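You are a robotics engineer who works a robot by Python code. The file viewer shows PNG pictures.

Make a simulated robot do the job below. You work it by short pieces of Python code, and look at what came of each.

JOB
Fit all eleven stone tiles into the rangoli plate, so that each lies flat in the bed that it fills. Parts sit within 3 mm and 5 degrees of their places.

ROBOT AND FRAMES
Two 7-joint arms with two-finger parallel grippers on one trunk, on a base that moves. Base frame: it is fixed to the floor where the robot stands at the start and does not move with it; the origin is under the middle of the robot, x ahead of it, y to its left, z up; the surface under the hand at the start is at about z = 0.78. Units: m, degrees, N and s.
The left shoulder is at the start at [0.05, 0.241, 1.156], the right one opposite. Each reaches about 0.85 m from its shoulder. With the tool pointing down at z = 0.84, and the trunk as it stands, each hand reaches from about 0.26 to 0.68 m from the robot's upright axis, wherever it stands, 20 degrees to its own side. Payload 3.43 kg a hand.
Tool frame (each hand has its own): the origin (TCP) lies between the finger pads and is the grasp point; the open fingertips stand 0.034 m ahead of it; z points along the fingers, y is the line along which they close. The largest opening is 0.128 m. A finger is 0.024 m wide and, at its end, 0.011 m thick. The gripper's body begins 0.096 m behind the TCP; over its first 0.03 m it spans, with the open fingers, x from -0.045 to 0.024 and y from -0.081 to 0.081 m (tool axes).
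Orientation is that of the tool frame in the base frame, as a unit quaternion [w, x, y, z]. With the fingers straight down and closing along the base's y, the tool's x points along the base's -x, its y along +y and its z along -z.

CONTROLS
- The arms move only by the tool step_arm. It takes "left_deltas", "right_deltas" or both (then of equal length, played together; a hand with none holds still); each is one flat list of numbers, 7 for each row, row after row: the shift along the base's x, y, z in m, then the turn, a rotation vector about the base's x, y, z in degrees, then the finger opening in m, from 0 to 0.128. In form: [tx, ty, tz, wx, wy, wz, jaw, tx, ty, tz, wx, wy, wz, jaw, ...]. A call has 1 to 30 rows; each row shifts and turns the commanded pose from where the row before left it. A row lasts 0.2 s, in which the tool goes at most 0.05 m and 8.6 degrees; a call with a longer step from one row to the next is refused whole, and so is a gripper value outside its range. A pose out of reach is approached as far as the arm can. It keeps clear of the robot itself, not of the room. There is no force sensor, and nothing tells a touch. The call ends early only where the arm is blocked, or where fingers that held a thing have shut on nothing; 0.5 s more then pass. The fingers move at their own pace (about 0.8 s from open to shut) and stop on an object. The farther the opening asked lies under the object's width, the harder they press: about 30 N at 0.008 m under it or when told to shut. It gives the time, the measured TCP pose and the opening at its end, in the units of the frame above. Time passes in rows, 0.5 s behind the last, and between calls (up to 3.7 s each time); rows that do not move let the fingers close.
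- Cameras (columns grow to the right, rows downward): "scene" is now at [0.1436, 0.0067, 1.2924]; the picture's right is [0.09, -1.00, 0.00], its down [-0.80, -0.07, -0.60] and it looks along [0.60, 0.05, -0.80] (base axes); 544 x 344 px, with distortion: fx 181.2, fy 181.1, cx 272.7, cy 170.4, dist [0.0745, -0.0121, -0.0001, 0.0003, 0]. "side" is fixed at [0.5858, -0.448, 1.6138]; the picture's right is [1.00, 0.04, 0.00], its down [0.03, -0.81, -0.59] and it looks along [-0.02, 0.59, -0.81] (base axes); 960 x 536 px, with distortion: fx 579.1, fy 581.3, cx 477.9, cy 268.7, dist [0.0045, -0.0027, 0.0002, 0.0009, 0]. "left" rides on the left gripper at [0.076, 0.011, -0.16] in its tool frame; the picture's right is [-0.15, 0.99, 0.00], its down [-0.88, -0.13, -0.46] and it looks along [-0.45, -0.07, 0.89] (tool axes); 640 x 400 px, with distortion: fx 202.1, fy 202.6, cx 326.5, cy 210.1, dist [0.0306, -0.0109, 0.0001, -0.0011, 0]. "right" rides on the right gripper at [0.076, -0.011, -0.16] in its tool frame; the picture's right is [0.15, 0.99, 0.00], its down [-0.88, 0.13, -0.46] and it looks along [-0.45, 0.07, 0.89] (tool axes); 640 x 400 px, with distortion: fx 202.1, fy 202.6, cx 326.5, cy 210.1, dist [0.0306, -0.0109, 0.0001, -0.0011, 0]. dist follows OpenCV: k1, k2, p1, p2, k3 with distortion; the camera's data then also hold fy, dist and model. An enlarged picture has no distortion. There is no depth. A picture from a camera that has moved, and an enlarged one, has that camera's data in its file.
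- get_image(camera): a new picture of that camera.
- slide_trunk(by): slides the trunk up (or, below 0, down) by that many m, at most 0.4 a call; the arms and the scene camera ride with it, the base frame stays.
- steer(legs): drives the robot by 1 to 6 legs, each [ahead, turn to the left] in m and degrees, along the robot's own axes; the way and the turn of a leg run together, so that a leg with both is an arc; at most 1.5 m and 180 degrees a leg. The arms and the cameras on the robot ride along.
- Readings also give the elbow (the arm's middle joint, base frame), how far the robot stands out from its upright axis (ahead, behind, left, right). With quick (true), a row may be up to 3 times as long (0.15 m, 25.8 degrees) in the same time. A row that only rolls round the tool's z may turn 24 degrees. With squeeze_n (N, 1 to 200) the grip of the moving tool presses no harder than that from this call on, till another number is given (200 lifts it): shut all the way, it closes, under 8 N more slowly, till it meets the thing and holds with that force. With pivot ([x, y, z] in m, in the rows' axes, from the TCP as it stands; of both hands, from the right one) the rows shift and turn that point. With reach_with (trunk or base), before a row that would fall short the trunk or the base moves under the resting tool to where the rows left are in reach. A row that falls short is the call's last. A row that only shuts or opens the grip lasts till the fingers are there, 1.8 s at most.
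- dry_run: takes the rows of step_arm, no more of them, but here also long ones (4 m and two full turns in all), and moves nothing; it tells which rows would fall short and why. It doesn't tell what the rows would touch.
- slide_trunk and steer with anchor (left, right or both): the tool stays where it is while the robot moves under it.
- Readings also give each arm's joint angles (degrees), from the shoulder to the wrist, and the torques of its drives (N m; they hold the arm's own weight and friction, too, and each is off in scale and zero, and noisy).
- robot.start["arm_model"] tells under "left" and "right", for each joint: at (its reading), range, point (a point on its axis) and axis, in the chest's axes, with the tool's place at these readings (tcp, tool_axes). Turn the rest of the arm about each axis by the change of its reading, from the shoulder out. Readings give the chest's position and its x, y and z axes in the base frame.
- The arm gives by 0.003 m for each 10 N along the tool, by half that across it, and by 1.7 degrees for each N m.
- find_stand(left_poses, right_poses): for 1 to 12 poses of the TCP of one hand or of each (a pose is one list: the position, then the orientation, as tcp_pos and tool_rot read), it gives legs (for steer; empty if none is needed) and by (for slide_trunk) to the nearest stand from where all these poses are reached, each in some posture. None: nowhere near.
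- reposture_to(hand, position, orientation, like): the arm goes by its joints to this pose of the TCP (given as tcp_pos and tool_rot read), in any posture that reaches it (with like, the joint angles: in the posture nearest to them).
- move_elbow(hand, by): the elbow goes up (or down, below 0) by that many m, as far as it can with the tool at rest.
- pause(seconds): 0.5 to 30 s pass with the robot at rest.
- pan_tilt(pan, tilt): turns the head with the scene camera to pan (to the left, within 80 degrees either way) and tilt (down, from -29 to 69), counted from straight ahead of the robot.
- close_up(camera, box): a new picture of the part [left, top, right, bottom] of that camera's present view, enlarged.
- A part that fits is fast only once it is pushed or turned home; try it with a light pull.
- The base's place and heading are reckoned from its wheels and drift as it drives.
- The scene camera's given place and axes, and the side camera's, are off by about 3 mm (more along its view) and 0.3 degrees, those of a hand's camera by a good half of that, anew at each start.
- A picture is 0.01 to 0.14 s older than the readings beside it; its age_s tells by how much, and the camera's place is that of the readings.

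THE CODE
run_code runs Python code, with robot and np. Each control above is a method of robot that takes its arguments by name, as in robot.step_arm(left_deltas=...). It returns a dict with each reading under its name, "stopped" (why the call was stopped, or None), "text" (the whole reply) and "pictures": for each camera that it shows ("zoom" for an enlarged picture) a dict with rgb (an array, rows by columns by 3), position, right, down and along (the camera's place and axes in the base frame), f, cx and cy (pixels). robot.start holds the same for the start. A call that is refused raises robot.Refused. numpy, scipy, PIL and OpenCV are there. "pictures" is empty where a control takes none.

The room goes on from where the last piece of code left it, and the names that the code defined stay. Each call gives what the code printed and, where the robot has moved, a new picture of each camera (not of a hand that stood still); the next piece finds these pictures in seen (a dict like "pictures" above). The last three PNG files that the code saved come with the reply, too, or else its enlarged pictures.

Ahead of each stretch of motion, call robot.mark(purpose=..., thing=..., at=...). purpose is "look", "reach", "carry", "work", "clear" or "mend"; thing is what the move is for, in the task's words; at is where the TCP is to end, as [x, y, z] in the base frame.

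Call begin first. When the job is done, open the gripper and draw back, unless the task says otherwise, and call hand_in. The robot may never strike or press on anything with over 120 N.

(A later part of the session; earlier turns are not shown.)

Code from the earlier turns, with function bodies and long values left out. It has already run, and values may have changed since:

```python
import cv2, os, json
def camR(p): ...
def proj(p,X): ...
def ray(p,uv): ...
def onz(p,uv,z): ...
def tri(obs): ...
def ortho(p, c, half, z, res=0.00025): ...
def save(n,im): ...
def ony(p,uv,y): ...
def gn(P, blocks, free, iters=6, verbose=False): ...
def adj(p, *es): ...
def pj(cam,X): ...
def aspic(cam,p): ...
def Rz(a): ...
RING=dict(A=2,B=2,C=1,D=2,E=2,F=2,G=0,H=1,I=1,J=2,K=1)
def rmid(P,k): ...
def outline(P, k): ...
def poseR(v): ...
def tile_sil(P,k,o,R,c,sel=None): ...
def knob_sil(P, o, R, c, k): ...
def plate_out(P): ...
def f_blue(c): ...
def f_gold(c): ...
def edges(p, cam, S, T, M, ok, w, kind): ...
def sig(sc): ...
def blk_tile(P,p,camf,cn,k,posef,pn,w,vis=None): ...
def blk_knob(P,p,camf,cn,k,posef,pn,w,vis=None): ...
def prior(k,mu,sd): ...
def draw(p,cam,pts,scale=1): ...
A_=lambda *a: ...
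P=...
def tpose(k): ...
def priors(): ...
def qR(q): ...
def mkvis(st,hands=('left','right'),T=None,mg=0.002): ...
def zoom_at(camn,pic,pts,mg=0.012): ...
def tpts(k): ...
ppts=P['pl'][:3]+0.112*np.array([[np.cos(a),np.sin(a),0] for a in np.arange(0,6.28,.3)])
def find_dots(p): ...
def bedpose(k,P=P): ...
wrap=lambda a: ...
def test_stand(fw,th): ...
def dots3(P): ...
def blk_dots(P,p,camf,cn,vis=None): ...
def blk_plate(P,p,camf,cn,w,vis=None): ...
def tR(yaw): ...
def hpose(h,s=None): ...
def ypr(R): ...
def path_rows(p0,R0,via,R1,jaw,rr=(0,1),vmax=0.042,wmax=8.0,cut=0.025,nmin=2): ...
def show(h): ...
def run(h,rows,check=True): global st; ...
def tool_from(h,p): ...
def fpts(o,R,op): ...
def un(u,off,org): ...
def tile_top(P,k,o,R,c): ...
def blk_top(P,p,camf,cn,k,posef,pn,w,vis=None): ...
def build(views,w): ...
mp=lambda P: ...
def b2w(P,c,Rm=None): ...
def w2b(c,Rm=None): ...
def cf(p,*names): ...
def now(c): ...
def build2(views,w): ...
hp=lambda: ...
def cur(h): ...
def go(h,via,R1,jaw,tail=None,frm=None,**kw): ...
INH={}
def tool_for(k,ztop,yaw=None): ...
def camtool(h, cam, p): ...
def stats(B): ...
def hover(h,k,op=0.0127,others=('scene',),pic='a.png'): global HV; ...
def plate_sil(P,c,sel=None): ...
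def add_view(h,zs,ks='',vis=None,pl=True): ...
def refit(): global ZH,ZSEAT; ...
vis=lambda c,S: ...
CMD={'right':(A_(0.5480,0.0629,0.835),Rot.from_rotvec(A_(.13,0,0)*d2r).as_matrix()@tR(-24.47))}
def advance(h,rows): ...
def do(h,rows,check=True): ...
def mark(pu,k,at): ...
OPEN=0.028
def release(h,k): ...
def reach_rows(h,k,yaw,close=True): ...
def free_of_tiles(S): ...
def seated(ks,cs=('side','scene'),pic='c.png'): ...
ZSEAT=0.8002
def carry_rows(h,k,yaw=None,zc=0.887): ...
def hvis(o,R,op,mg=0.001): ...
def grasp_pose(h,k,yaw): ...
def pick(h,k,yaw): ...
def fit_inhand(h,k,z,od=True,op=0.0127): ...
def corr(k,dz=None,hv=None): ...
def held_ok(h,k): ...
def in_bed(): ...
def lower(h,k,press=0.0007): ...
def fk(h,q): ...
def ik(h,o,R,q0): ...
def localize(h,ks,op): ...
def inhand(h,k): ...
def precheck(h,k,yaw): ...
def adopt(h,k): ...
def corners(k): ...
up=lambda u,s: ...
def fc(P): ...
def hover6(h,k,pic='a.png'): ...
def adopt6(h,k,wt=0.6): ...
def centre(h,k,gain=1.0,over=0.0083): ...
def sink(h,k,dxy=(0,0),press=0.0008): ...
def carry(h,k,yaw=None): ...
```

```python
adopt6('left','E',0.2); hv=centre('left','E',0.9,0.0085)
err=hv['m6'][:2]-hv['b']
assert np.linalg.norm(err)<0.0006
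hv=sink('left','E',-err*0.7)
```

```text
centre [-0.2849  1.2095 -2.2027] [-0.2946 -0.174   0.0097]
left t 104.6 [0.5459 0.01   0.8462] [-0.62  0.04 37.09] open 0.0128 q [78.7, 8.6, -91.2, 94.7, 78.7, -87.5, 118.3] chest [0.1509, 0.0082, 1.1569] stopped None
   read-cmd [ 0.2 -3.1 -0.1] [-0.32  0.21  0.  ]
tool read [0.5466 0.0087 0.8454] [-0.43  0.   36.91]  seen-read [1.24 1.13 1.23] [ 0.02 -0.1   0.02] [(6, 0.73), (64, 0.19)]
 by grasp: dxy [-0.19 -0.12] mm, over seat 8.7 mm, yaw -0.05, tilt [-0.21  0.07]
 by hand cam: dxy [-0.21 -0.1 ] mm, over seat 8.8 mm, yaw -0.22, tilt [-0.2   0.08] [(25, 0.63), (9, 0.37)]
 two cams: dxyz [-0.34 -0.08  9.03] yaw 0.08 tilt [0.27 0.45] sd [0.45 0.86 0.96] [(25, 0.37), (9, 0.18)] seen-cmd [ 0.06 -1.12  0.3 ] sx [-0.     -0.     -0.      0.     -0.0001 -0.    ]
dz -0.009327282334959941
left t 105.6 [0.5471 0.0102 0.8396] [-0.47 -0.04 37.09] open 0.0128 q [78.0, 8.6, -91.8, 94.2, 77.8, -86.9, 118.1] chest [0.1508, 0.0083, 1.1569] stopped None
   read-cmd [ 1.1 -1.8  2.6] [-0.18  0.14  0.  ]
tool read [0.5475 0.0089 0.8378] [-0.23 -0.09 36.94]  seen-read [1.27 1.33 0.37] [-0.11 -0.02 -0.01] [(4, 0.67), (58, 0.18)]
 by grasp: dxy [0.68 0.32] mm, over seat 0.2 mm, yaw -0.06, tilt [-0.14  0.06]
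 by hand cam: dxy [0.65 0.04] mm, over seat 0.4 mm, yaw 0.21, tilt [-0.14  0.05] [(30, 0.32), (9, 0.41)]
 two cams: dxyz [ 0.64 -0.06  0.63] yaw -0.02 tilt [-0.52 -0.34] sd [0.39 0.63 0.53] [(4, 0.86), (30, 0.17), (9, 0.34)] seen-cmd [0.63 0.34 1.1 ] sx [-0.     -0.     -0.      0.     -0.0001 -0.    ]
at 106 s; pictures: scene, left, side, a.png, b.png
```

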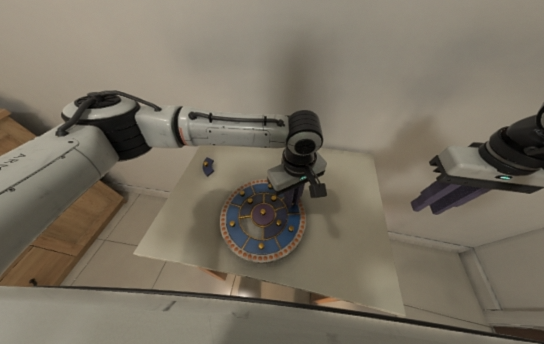

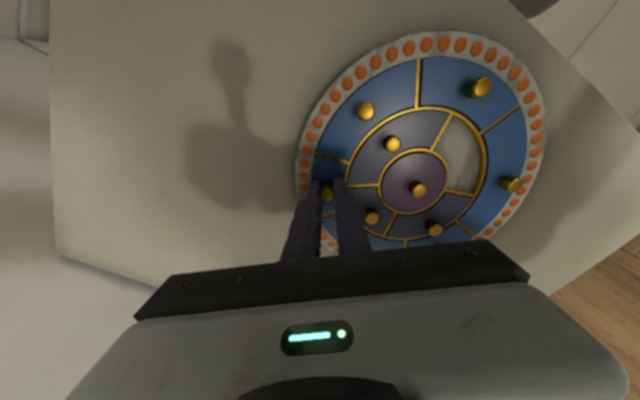

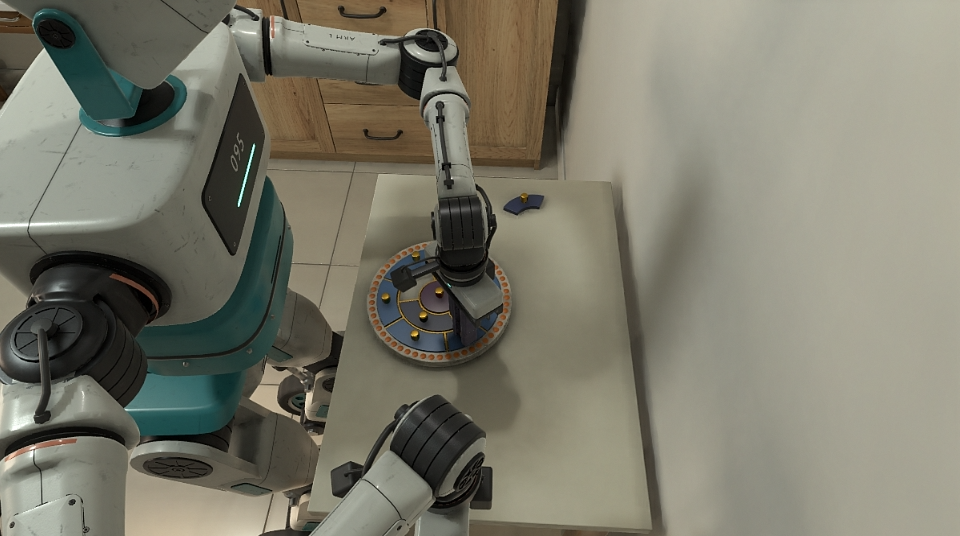

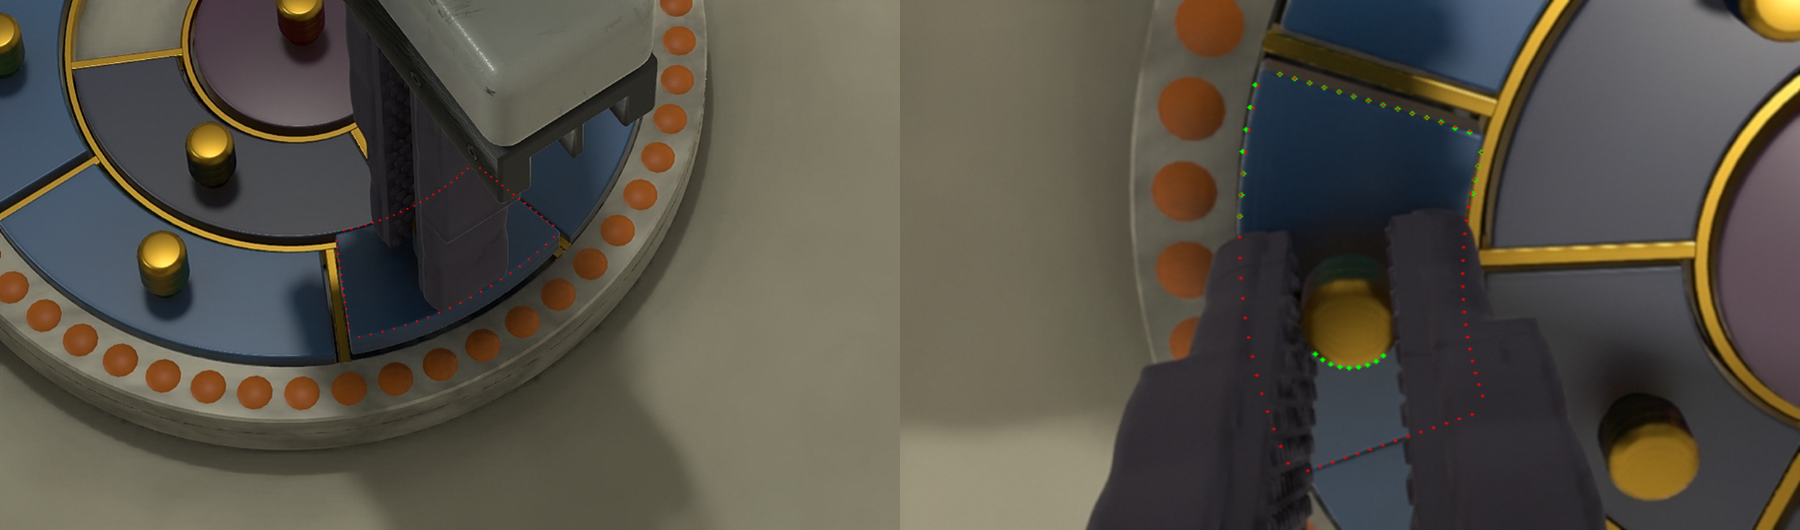

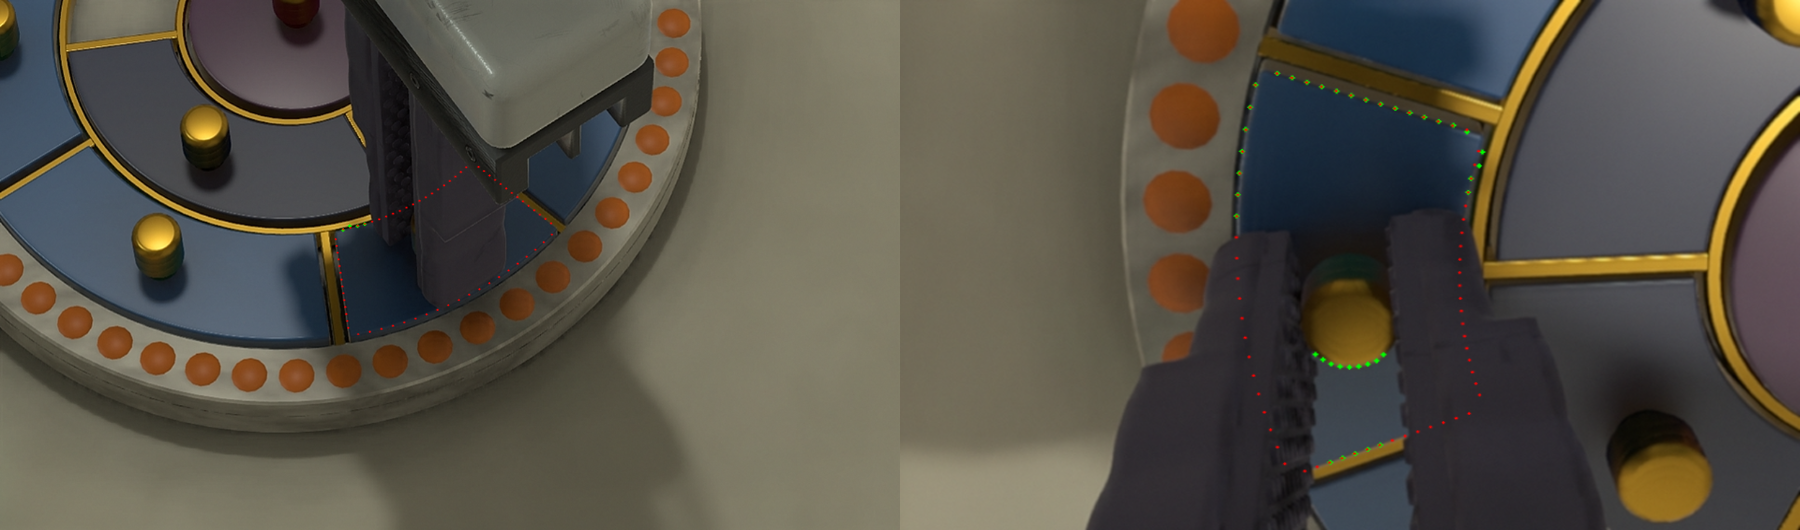

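```python
precheck('left','C',15)
release('left','E'); pick('left','C',15); held_ok('left','C')
r_=seated('DE',('side','scene'),'d.png')
hv=carry('left','C')
```

```text
every row is in reach
left t 106.4 [0.547  0.0114 0.8355] [-0.43 -0.15 37.09] open 0.028 q [77.8, 8.6, -91.9, 94.2, 77.7, -86.8, 118.1] chest [0.1508, 0.0083, 1.1568] stopped None
   read-cmd [ 1.  -0.6 -1.5] [-0.14  0.03  0.  ]
14 rows
left t 110.5 [0.6444 0.3182 0.8237] [ 0.03 -0.23 15.4 ] open 0.0129 q [76.9, 44.6, -87.9, 84.6, 81.3, -81.8, 50.7] chest [0.1509, 0.0083, 1.1566] stopped None
   read-cmd [-0.3 -1.  -1.7] [ 0.03 -0.23  0.26]
located: seen-cmd [ 0.55  1.17 -1.32] [-0.08 -0.32 15.22] [(34, 0.08)]
moved by grasp [-0.3793  0.9789  0.0546] yaw free -0.09 used -0.01 in hand [ 1.1307  0.1633 36.0202] tool [0.6481 0.318  0.8241] [-0.08 -0.32 15.22] [(34, 0.18), (8, 0.59)]
side plate seen off by [ 0.08 -0.  ] [(108, 0.11)]
scene plate seen off by [ 0.04 -0.48] [(108, 0.17)]
D dxyz mm [-0.56 -1.02  1.05] yaw,tilt [ 0.15  0.25 -0.04] sd z 0.1 tilt [0.25 0.17] [(52, 0.34), (17, 2.79), (104, 0.55), (17, 0.23)]
E dxyz mm [ 0.52 -0.15  0.29] yaw,tilt [ 0.03 -0.28 -0.35] sd z 0.11 tilt [0.27 0.24] [(54, 0.61), (17, 0.32), (68, 0.41), (17, 0.85)]
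13 rows
left t 113.2 [0.4555 0.1125 0.846 ] [-0.1  -0.05 51.85] open 0.0129 q [75.8, 30.1, -91.9, 125.2, 74.8, -89.8, 142.1] chest [0.1509, 0.0084, 1.1573] stopped None
   read-cmd [-0.5 -2.2 -0.7] [-0.1  -0.05 -0.07]
tool read [0.4567 0.1118 0.8464] [ 0.1   0.04 51.72]  seen-read [ 0.87  1.25 -0.11] [-0.04 -0.14  0.04] [(14, 0.14), (62, 0.23)]
 by grasp: dxy [-0.69  0.27] mm, over seat 10.0 mm, yaw -0.02, tilt [-0.06  0.21]
 by hand cam: dxy [-0.64  0.27] mm, over seat 10.1 mm, yaw -0.21, tilt [-0.06  0.21] [(27, 0.18), (9, 0.39)]
 two cams: dxyz [-0.57  0.31  9.95] yaw -0.2 tilt [-0.02 -0.17] sd [0.16 0.46 0.5 ] [(40, 0.33), (2, 1.44), (27, 0.15), (8, 0.64)] seen-cmd [-0.75  0.23 -0.47] sx [-0.     -0.     -0.     -0.     -0.      0.0004]
at 113 s; pictures: scene, left, side, c.png, d.png, a.png
```

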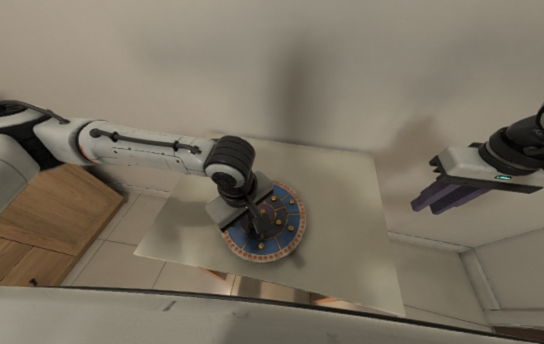

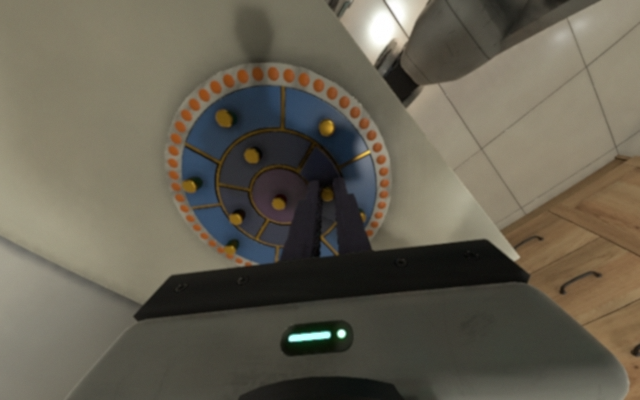

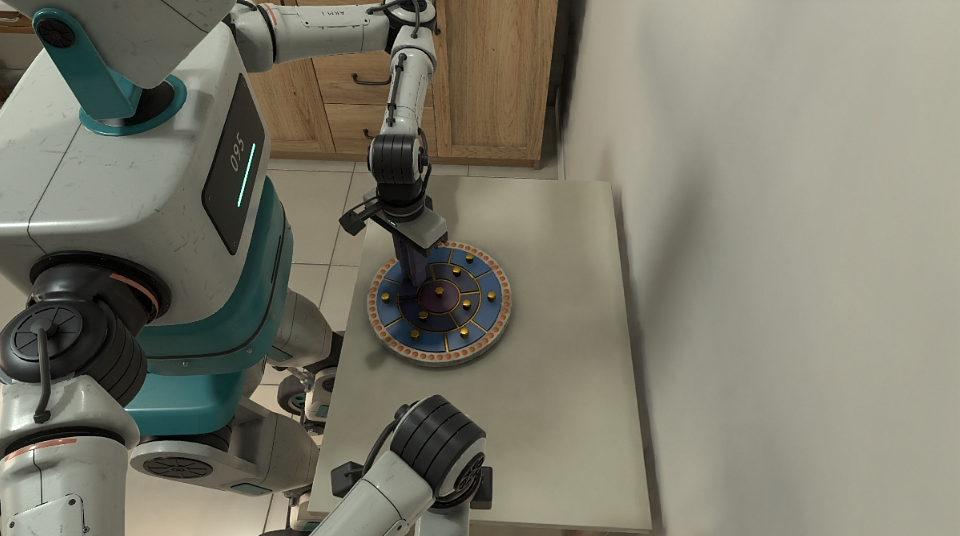

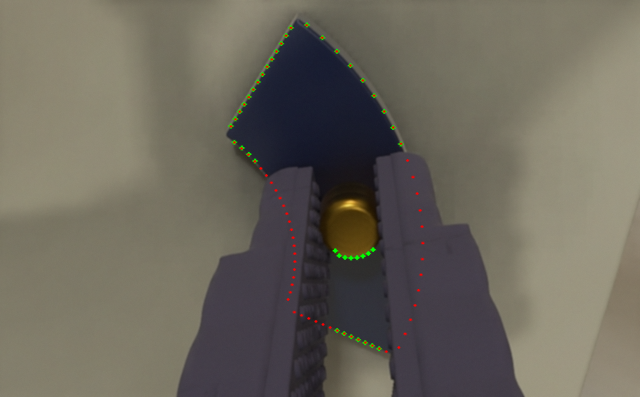

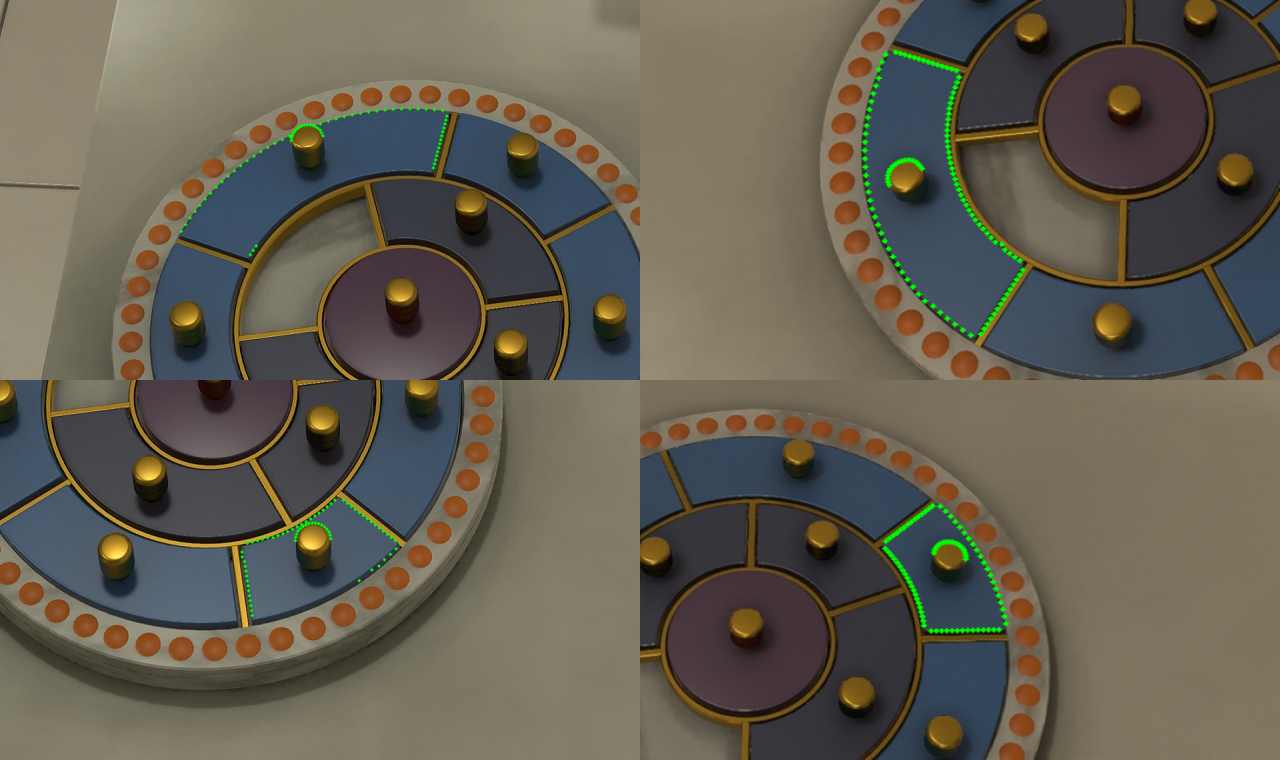

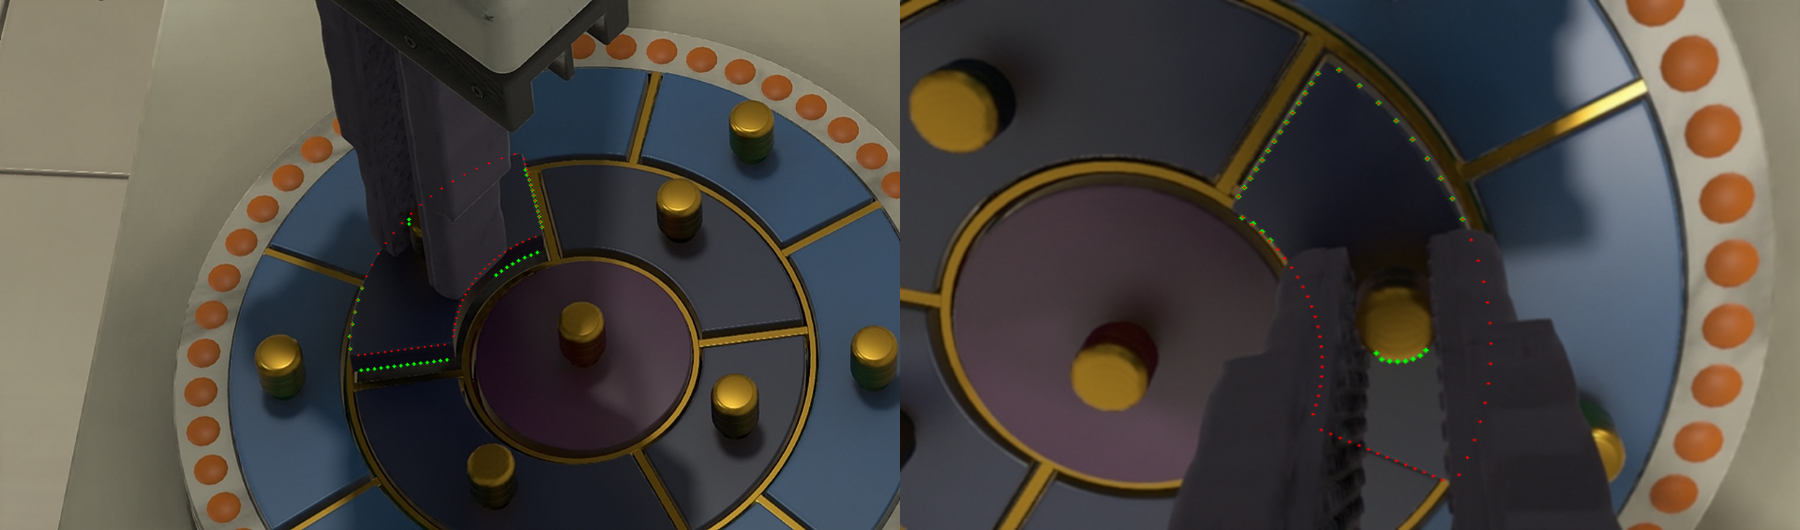

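```python
adopt6('left','C',0.3)
hv=sink('left','C',(0.00048,-0.00015))
```

```text
dz -0.011031884865165376
left t 114.2 [0.4553 0.114  0.8371] [-0.1  -0.05 51.85] open 0.0129 q [74.8, 30.1, -92.8, 124.5, 73.2, -89.0, 141.6] chest [0.1508, 0.0083, 1.1573] stopped None
   read-cmd [-0.5 -0.8  1.4] [-0.1  -0.05 -0.07]
tool read [0.458  0.1118 0.8352] [ 0.09 -0.02 51.73]  seen-read [0.43 1.58 1.18] [-0.01 -0.05 -0.  ] [(14, 0.12), (58, 0.15)]
 by grasp: dxy [0.24 0.63] mm, over seat 0.1 mm, yaw -0.11, tilt [-0.03  0.12]
 by hand cam: dxy [0.14 0.63] mm, over seat 0.1 mm, yaw 0.03, tilt [-0.04  0.12] [(34, 0.15), (8, 0.24)]
 two cams: dxyz [0.12 0.49 0.38] yaw -0.32 tilt [-1.12 -0.35] sd [0.19 0.58 0.46] [(21, 0.48), (2, 0.32), (34, 0.22), (8, 0.62)] seen-cmd [0.36 0.46 0.7 ] sx [-0.     -0.      0.     -0.     -0.0001  0.0001]
at 114 s; pictures: scene, left, side, b.png
```

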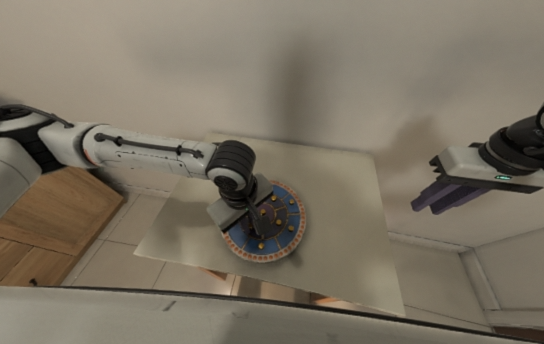

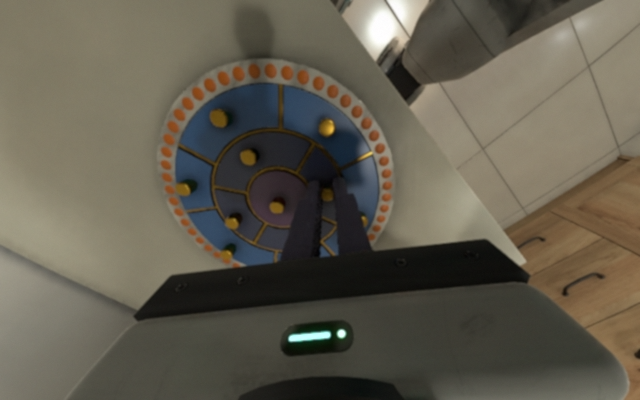

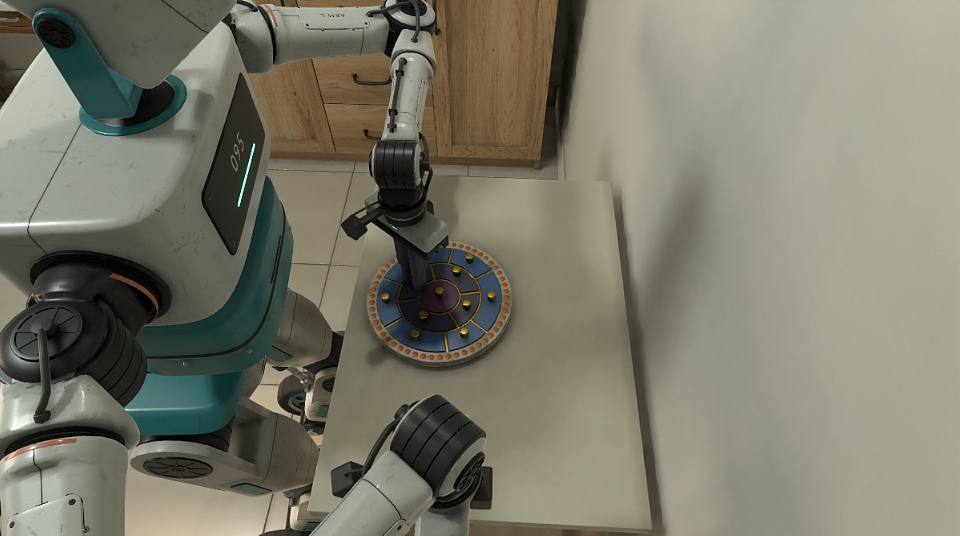

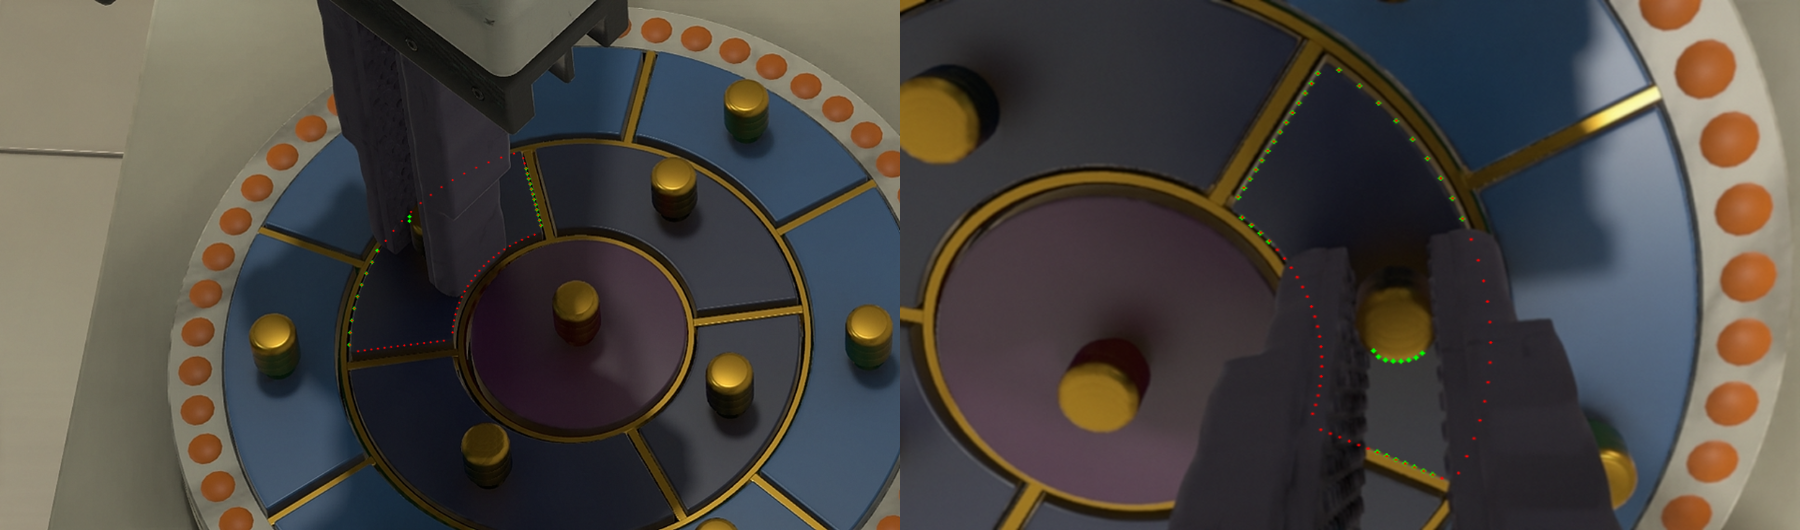

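```python
release('left','C')
o,R=CMD['left']; park=A_(0.52,0.31,0.97); mark('clear','C',park)
rows=go('left',[np.r_[o[:2],0.90],park],R,OPEN,frm=CMD['left'],cut=0.035); rows[3:,6]=0.128
rr=np.zeros_like(rows); rr[:,6]=rows[:,6]
kw=dict(left_deltas=[float(x) for x in rows.ravel()],right_deltas=[float(x) for x in rr.ravel()])
tx=robot.dry_run(**kw)['text']; print(tx); assert 'every row' in tx
st=robot.step_arm(**kw,squeeze_n=200); show('left'); show('right'); CMD['left']=advance('left',rows)
```

```text
left t 115.0 [0.4547 0.1131 0.8366] [-0.1  -0.05 51.85] open 0.0279 q [74.6, 30.1, -92.9, 124.5, 73.0, -88.9, 141.6] chest [0.1509, 0.0083, 1.1572] stopped None
   read-cmd [-1.1 -1.7  0.9] [-0.1  -0.05 -0.07]
every row is in reach
left t 117.3 [0.5172 0.3112 0.9681] [ 0.15 -0.05 51.8 ] open 0.1282 q [88.4, 62.2, -78.7, 118.7, 94.0, -99.1, 103.4] chest [0.1509, 0.0083, 1.1568] stopped None
right t 117.3 [ 0.5492 -0.2901  0.9204] [-0.23 -0.12  0.46] open 0.128 q [84.9, 75.3, -84.5, 122.4, -91.1, 91.3, -128.3] chest [0.1509, 0.0083, 1.1568] stopped None
at 117 s; pictures: scene, right, left, side
```

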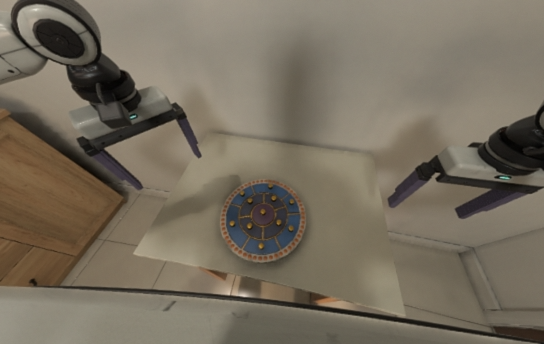

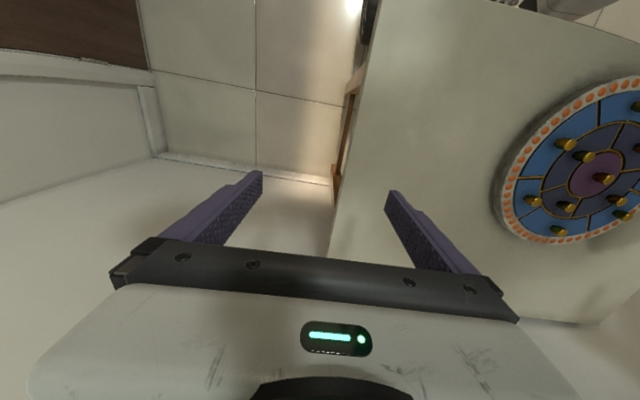

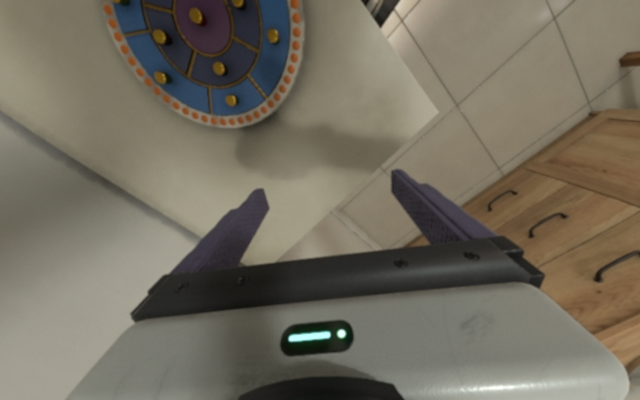

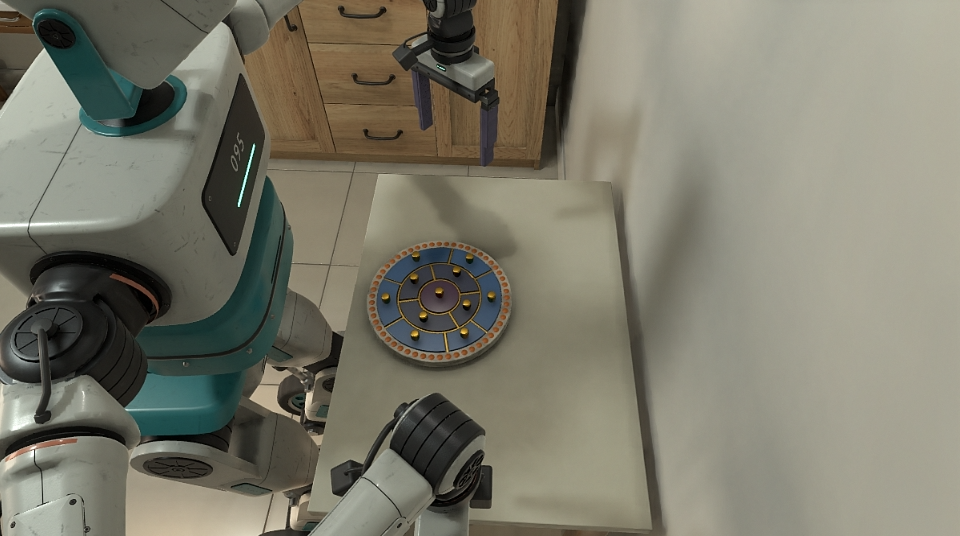

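```python
r_=seated('ABCDEFGHIJK',('side','scene','left'),None)
# second check: knob tops alone, from the same three cameras
PF={c:now(c) for c in('side','scene','left')}
for k in RING:
    P['m']=r_[k].copy();P['m'][4:]=0; m0=P['m'].copy(); zz={c:zoom_at(c,PF[c],[m0[:3]+[0,0,.017]]) for c in PF}
    for w in(.0015,.0007):
        B=[]
        for c,z in zz.items():
            cn=['e'+c,'sx'+c]+(['od'] if c!='side' else []); B.append(blk_knob(P,z,cf(z,*cn),cn,k,mp,['m'],w))
        gn(P,B+[prior('m',m0,[.01,.01,.01,1e-5,1e-5,1e-5])],['m'],3)
    print(k,'knob dxyz mm',((P['m'][:3]-np.r_[bedpose(k)[0],ZSEAT])*1000).round(2))
save('a.png',cv2.resize(zoom_at('side',PF['side'],ppts,0.014)['rgb'],None,fx=1.4,fy=1.4,interpolation=cv2.INTER_CUBIC))
save('b.png',cv2.resize(zoom_at('scene',PF['scene'],ppts,0.014)['rgb'],None,fx=2,fy=2,interpolation=cv2.INTER_CUBIC))
```

```text
side plate seen off by [ 0.07 -0.  ] [(108, 0.12)]
scene plate seen off by [ 0.13 -0.47] [(108, 0.17)]
left plate seen off by [-1.4  -1.19] [(58, 0.19)]
Traceback (most recent call last):
  File "code61", line 2, in <module>
    r_=seated('ABCDEFGHIJK',('side','scene','left'),None)
  File "code29", line 20, in seated
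    zs={c:zoom_at(c,base[c][0],pts,0.008) for c in cs}
          ~~~~~~~^^^^^^^^^^^^^^^^^^^^^^^^
  File "code9", line 24, in zoom_at
    return robot.close_up(camera=camn,box=[int(round(b)) for b in box])['pictures']['zoom']
           ~~~~~~~~~~~~~~^^^^^^^^^^^^^^^^^^^^^^^^^^^^^^^^^^^^^^^^^^^^^^
Refused: -12 is not a number from 0 to 400
at 117 s; pictures: 718_zoom.png, 719_zoom.png, 720_zoom.png
```

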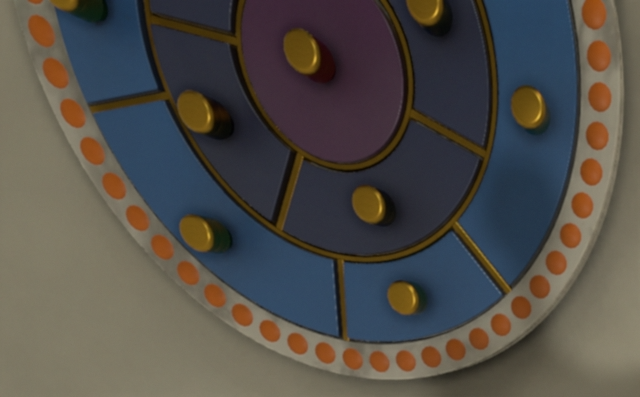

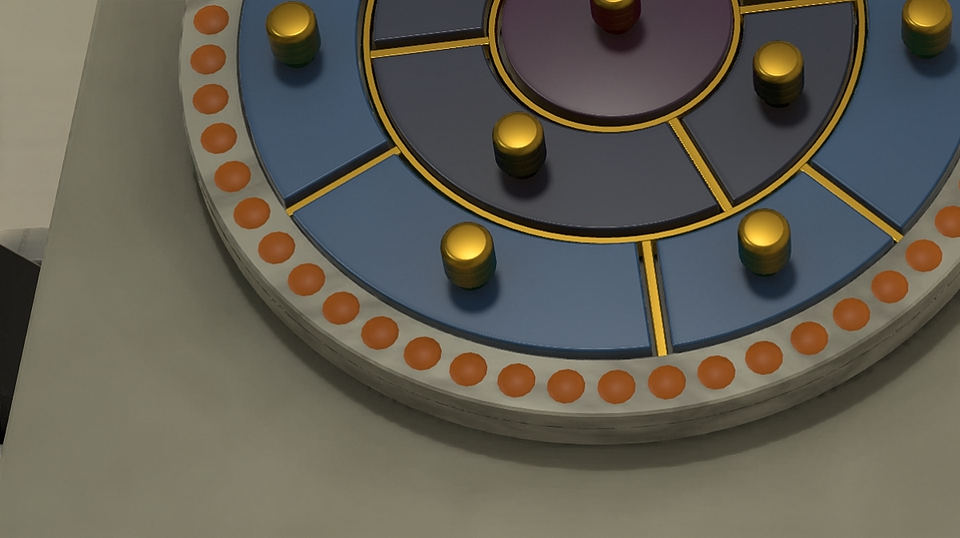

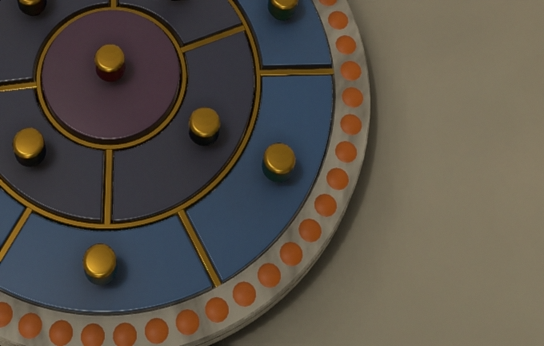

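```python
PF={c:now(c) for c in('side','scene','left')}
for ks,cc in(('BCDGIJ',('side','scene','left')),('AEFHK',('side','scene'))):
    r_=seated(ks,cc,None)
    for k in ks:
        P['m']=r_[k].copy();P['m'][4:]=0; m0=P['m'].copy(); zz={c:zoom_at(c,PF[c],[m0[:3]+[0,0,.017]]) for c in cc}
        for w in(.0015,.0007):
            B=[]
            for c,z in zz.items():
                cn=['e'+c,'sx'+c]+(['od'] if c!='side' else []); B.append(blk_knob(P,z,cf(z,*cn),cn,k,mp,['m'],w))
            gn(P,B+[prior('m',m0,[.01,.01,.01,1e-5,1e-5,1e-5])],['m'],3)
        print('  ',k,'knob dxyz mm',((P['m'][:3]-np.r_[bedpose(k)[0],ZSEAT])*1000).round(2))
save('a.png',cv2.resize(zoom_at('side',PF['side'],ppts,0.02)['rgb'],None,fx=1.4,fy=1.4,interpolation=cv2.INTER_CUBIC))
save('b.png',cv2.resize(zoom_at('scene',PF['scene'],ppts,0.02)['rgb'],None,fx=2,fy=2,interpolation=cv2.INTER_CUBIC))
```

```text
side plate seen off by [ 0.07 -0.  ] [(108, 0.11)]
scene plate seen off by [ 0.13 -0.46] [(108, 0.17)]
left plate seen off by [-1.4  -1.19] [(58, 0.19)]
Traceback (most recent call last):
  File "code62", line 4, in <module>
    r_=seated(ks,cc,None)
  File "code29", line 20, in seated
    zs={c:zoom_at(c,base[c][0],pts,0.008) for c in cs}
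          ~~~~~~~^^^^^^^^^^^^^^^^^^^^^^^^
  File "code9", line 24, in zoom_at
    return robot.close_up(camera=camn,box=[int(round(b)) for b in box])['pictures']['zoom']
           ~~~~~~~~~~~~~~^^^^^^^^^^^^^^^^^^^^^^^^^^^^^^^^^^^^^^^^^^^^^^
Refused: -7 is not a number from 0 to 400
at 117 s; pictures: 729_zoom.png, 730_zoom.png, 731_zoom.png
```

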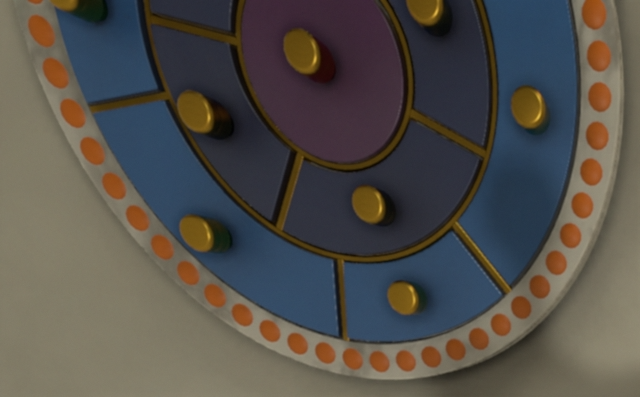

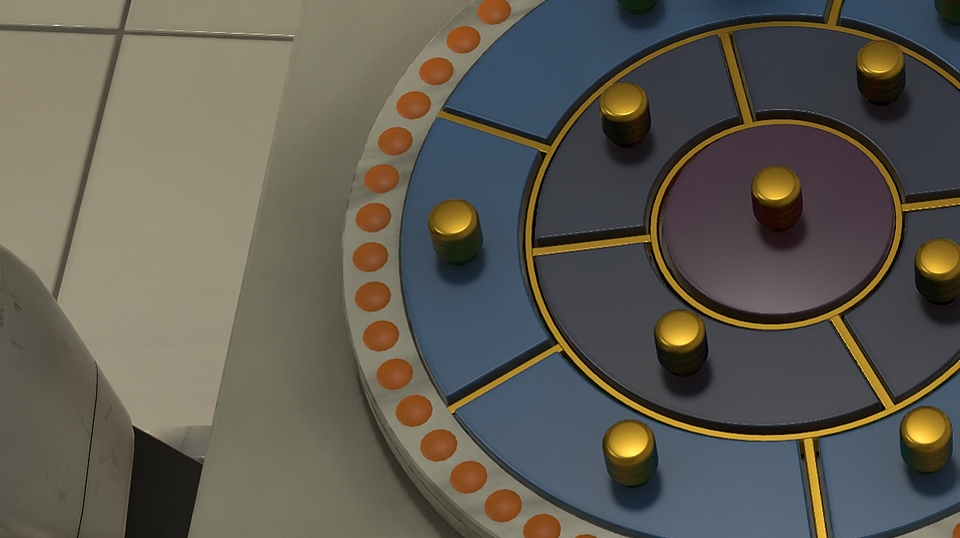

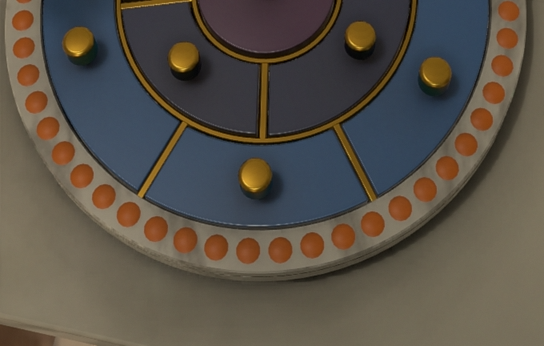

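```python
for ks,cc in(('DFGIJK',('side','scene','left')),('ABCEH',('side','scene'))):
    r_=seated(ks,cc,None)
    for k in ks:
        P['m']=r_[k].copy();P['m'][4:]=0; m0=P['m'].copy(); zz={c:zoom_at(c,PF[c],[m0[:3]+[0,0,.017]]) for c in cc}
        for w in(.0015,.0007):
            B=[]
            for c,z in zz.items():
                cn=['e'+c,'sx'+c]+(['od'] if c!='side' else []); B.append(blk_knob(P,z,cf(z,*cn),cn,k,mp,['m'],w))
            gn(P,B+[prior('m',m0,[.01,.01,.01,1e-5,1e-5,1e-5])],['m'],3)
        print('  ',k,'knob dxyz mm',((P['m'][:3]-np.r_[bedpose(k)[0],ZSEAT])*1000).round(2))
save('a.png',cv2.resize(zoom_at('side',PF['side'],ppts,0.02)['rgb'],None,fx=1.4,fy=1.4,interpolation=cv2.INTER_CUBIC))
save('b.png',cv2.resize(zoom_at('scene',PF['scene'],ppts,0.02)['rgb'],None,fx=2,fy=2,interpolation=cv2.INTER_CUBIC))
```

```text
side plate seen off by [ 0.08 -0.01] [(108, 0.11)]
scene plate seen off by [ 0.13 -0.47] [(108, 0.16)]
left plate seen off by [-1.4  -1.19] [(58, 0.18)]
D dxyz mm [-0.17 -0.39  0.53] yaw,tilt [-0.04  0.19  0.13] sd z 0.08 tilt [0.21 0.14] [(56, 1.06), (17, 2.37), (104, 0.84), (17, 1.66), (75, 0.8), (17, 1.58)]
F dxyz mm [-0.17 -0.36  0.38] yaw,tilt [-0.07 -0.13 -0.87] sd z 0.07 tilt [0.09 0.21] [(96, 0.82), (17, 1.27), (73, 0.67), (17, 1.11), (78, 0.63), (17, 0.94)]
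G dxyz mm [0.91 0.36 0.03] yaw,tilt [-0.    0.08 -0.37] sd z 0.08 tilt [0.17 0.18] [(55, 1.35), (17, 0.8), (69, 0.64), (16, 1.29), (42, 0.83), (17, 1.46)]
I dxyz mm [0.13 0.19 0.08] yaw,tilt [ 0.14  0.22 -0.28] sd z 0.07 tilt [0.18 0.17] [(49, 0.6), (15, 1.68), (70, 0.78), (16, 0.76), (80, 0.67), (17, 0.45)]
J dxyz mm [0.32 0.03 0.16] yaw,tilt [-0.61  0.18 -0.31] sd z 0.07 tilt [0.2  0.17] [(46, 0.9), (17, 0.96), (67, 0.62), (17, 0.67), (76, 0.67), (17, 0.86)]
K dxyz mm [-0.15 -0.73  0.12] yaw,tilt [0.38 0.5  0.24] sd z 0.07 tilt [0.18 0.26] [(68, 0.7), (17, 0.65), (56, 0.49), (14, 0.83), (47, 1.01), (11, 2.15)]
   D knob dxyz mm [-0.21 -0.47 -0.25]
   F knob dxyz mm [-0.31 -0.3  -0.08]
   G knob dxyz mm [ 0.71  0.44 -0.38]
   I knob dxyz mm [ 0.1   0.05 -0.25]
   J knob dxyz mm [ 0.32 -0.03 -0.25]
   K knob dxyz mm [-0.2  -0.67 -0.3 ]
side plate seen off by [ 0.08 -0.  ] [(108, 0.11)]
scene plate seen off by [ 0.13 -0.46] [(108, 0.18)]
A dxyz mm [-0.52  0.17  0.43] yaw,tilt [ 0.15  0.16 -0.34] sd z 0.12 tilt [0.25 0.17] [(73, 0.91), (17, 0.34), (88, 0.52), (17, 1.42)]
B dxyz mm [-0.4  -0.22  1.  ] yaw,tilt [0.24 0.2  0.5 ] sd z 0.16 tilt [0.22 0.32] [(68, 1.02), (17, 1.41), (82, 0.74), (17, 1.94)]
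C dxyz mm [-0.19 -0.23  0.88] yaw,tilt [ 0.01 -0.53  0.29] sd z 0.12 tilt [0.29 0.33] [(47, 0.85), (12, 1.49), (72, 0.45), (14, 0.69)]
E dxyz mm [ 0.52 -0.17  0.31] yaw,tilt [ 0.05 -0.26 -0.39] sd z 0.11 tilt [0.26 0.23] [(53, 0.5), (17, 0.31), (68, 0.44), (17, 0.9)]
H dxyz mm [-0.05  0.03  0.45] yaw,tilt [ 0.59 -0.22 -0.17] sd z 0.14 tilt [0.23 0.2 ] [(73, 0.86), (16, 0.49), (87, 0.52), (17, 1.17)]
   A knob dxyz mm [-0.76  0.16  0.12]
   B knob dxyz mm [-0.37  0.26 -0.12]
   C knob dxyz mm [ 0.02  0.37 -0.37]
   E knob dxyz mm [ 0.43 -0.04  0.12]
   H knob dxyz mm [-0.31  0.12 -0.1 ]
at 117 s; pictures: a.png, b.png
```

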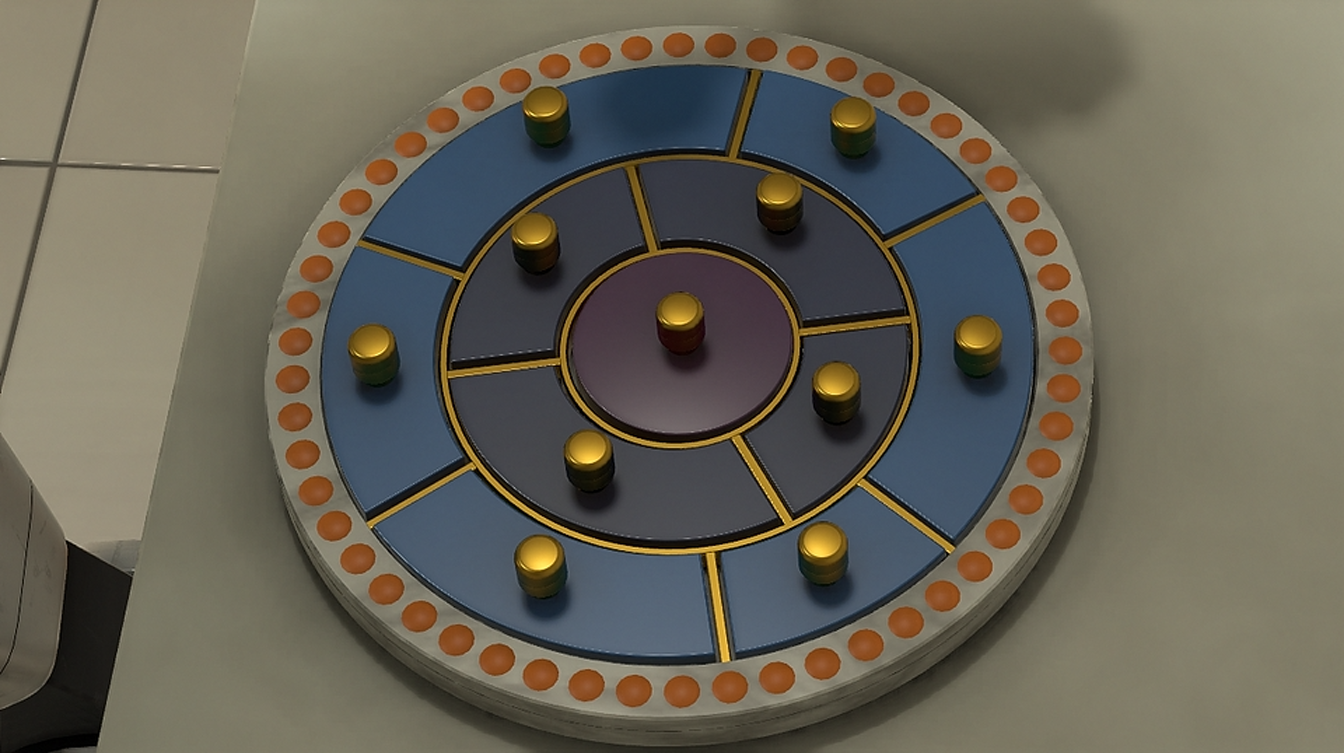

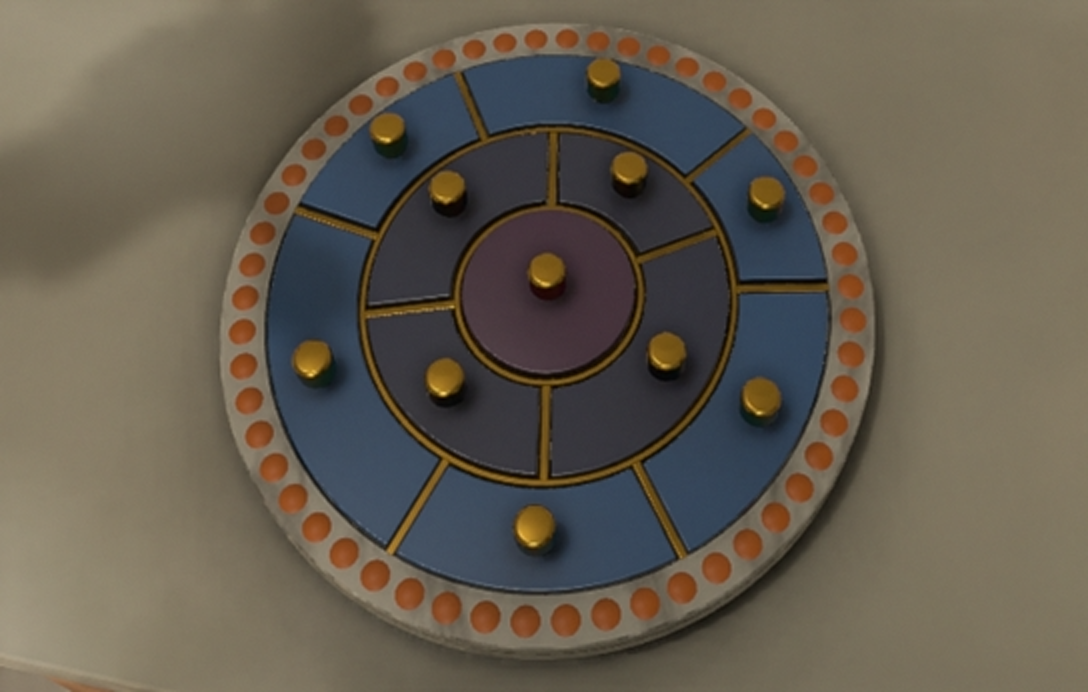

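Request:
hand_in()

```text
Handed in.
```

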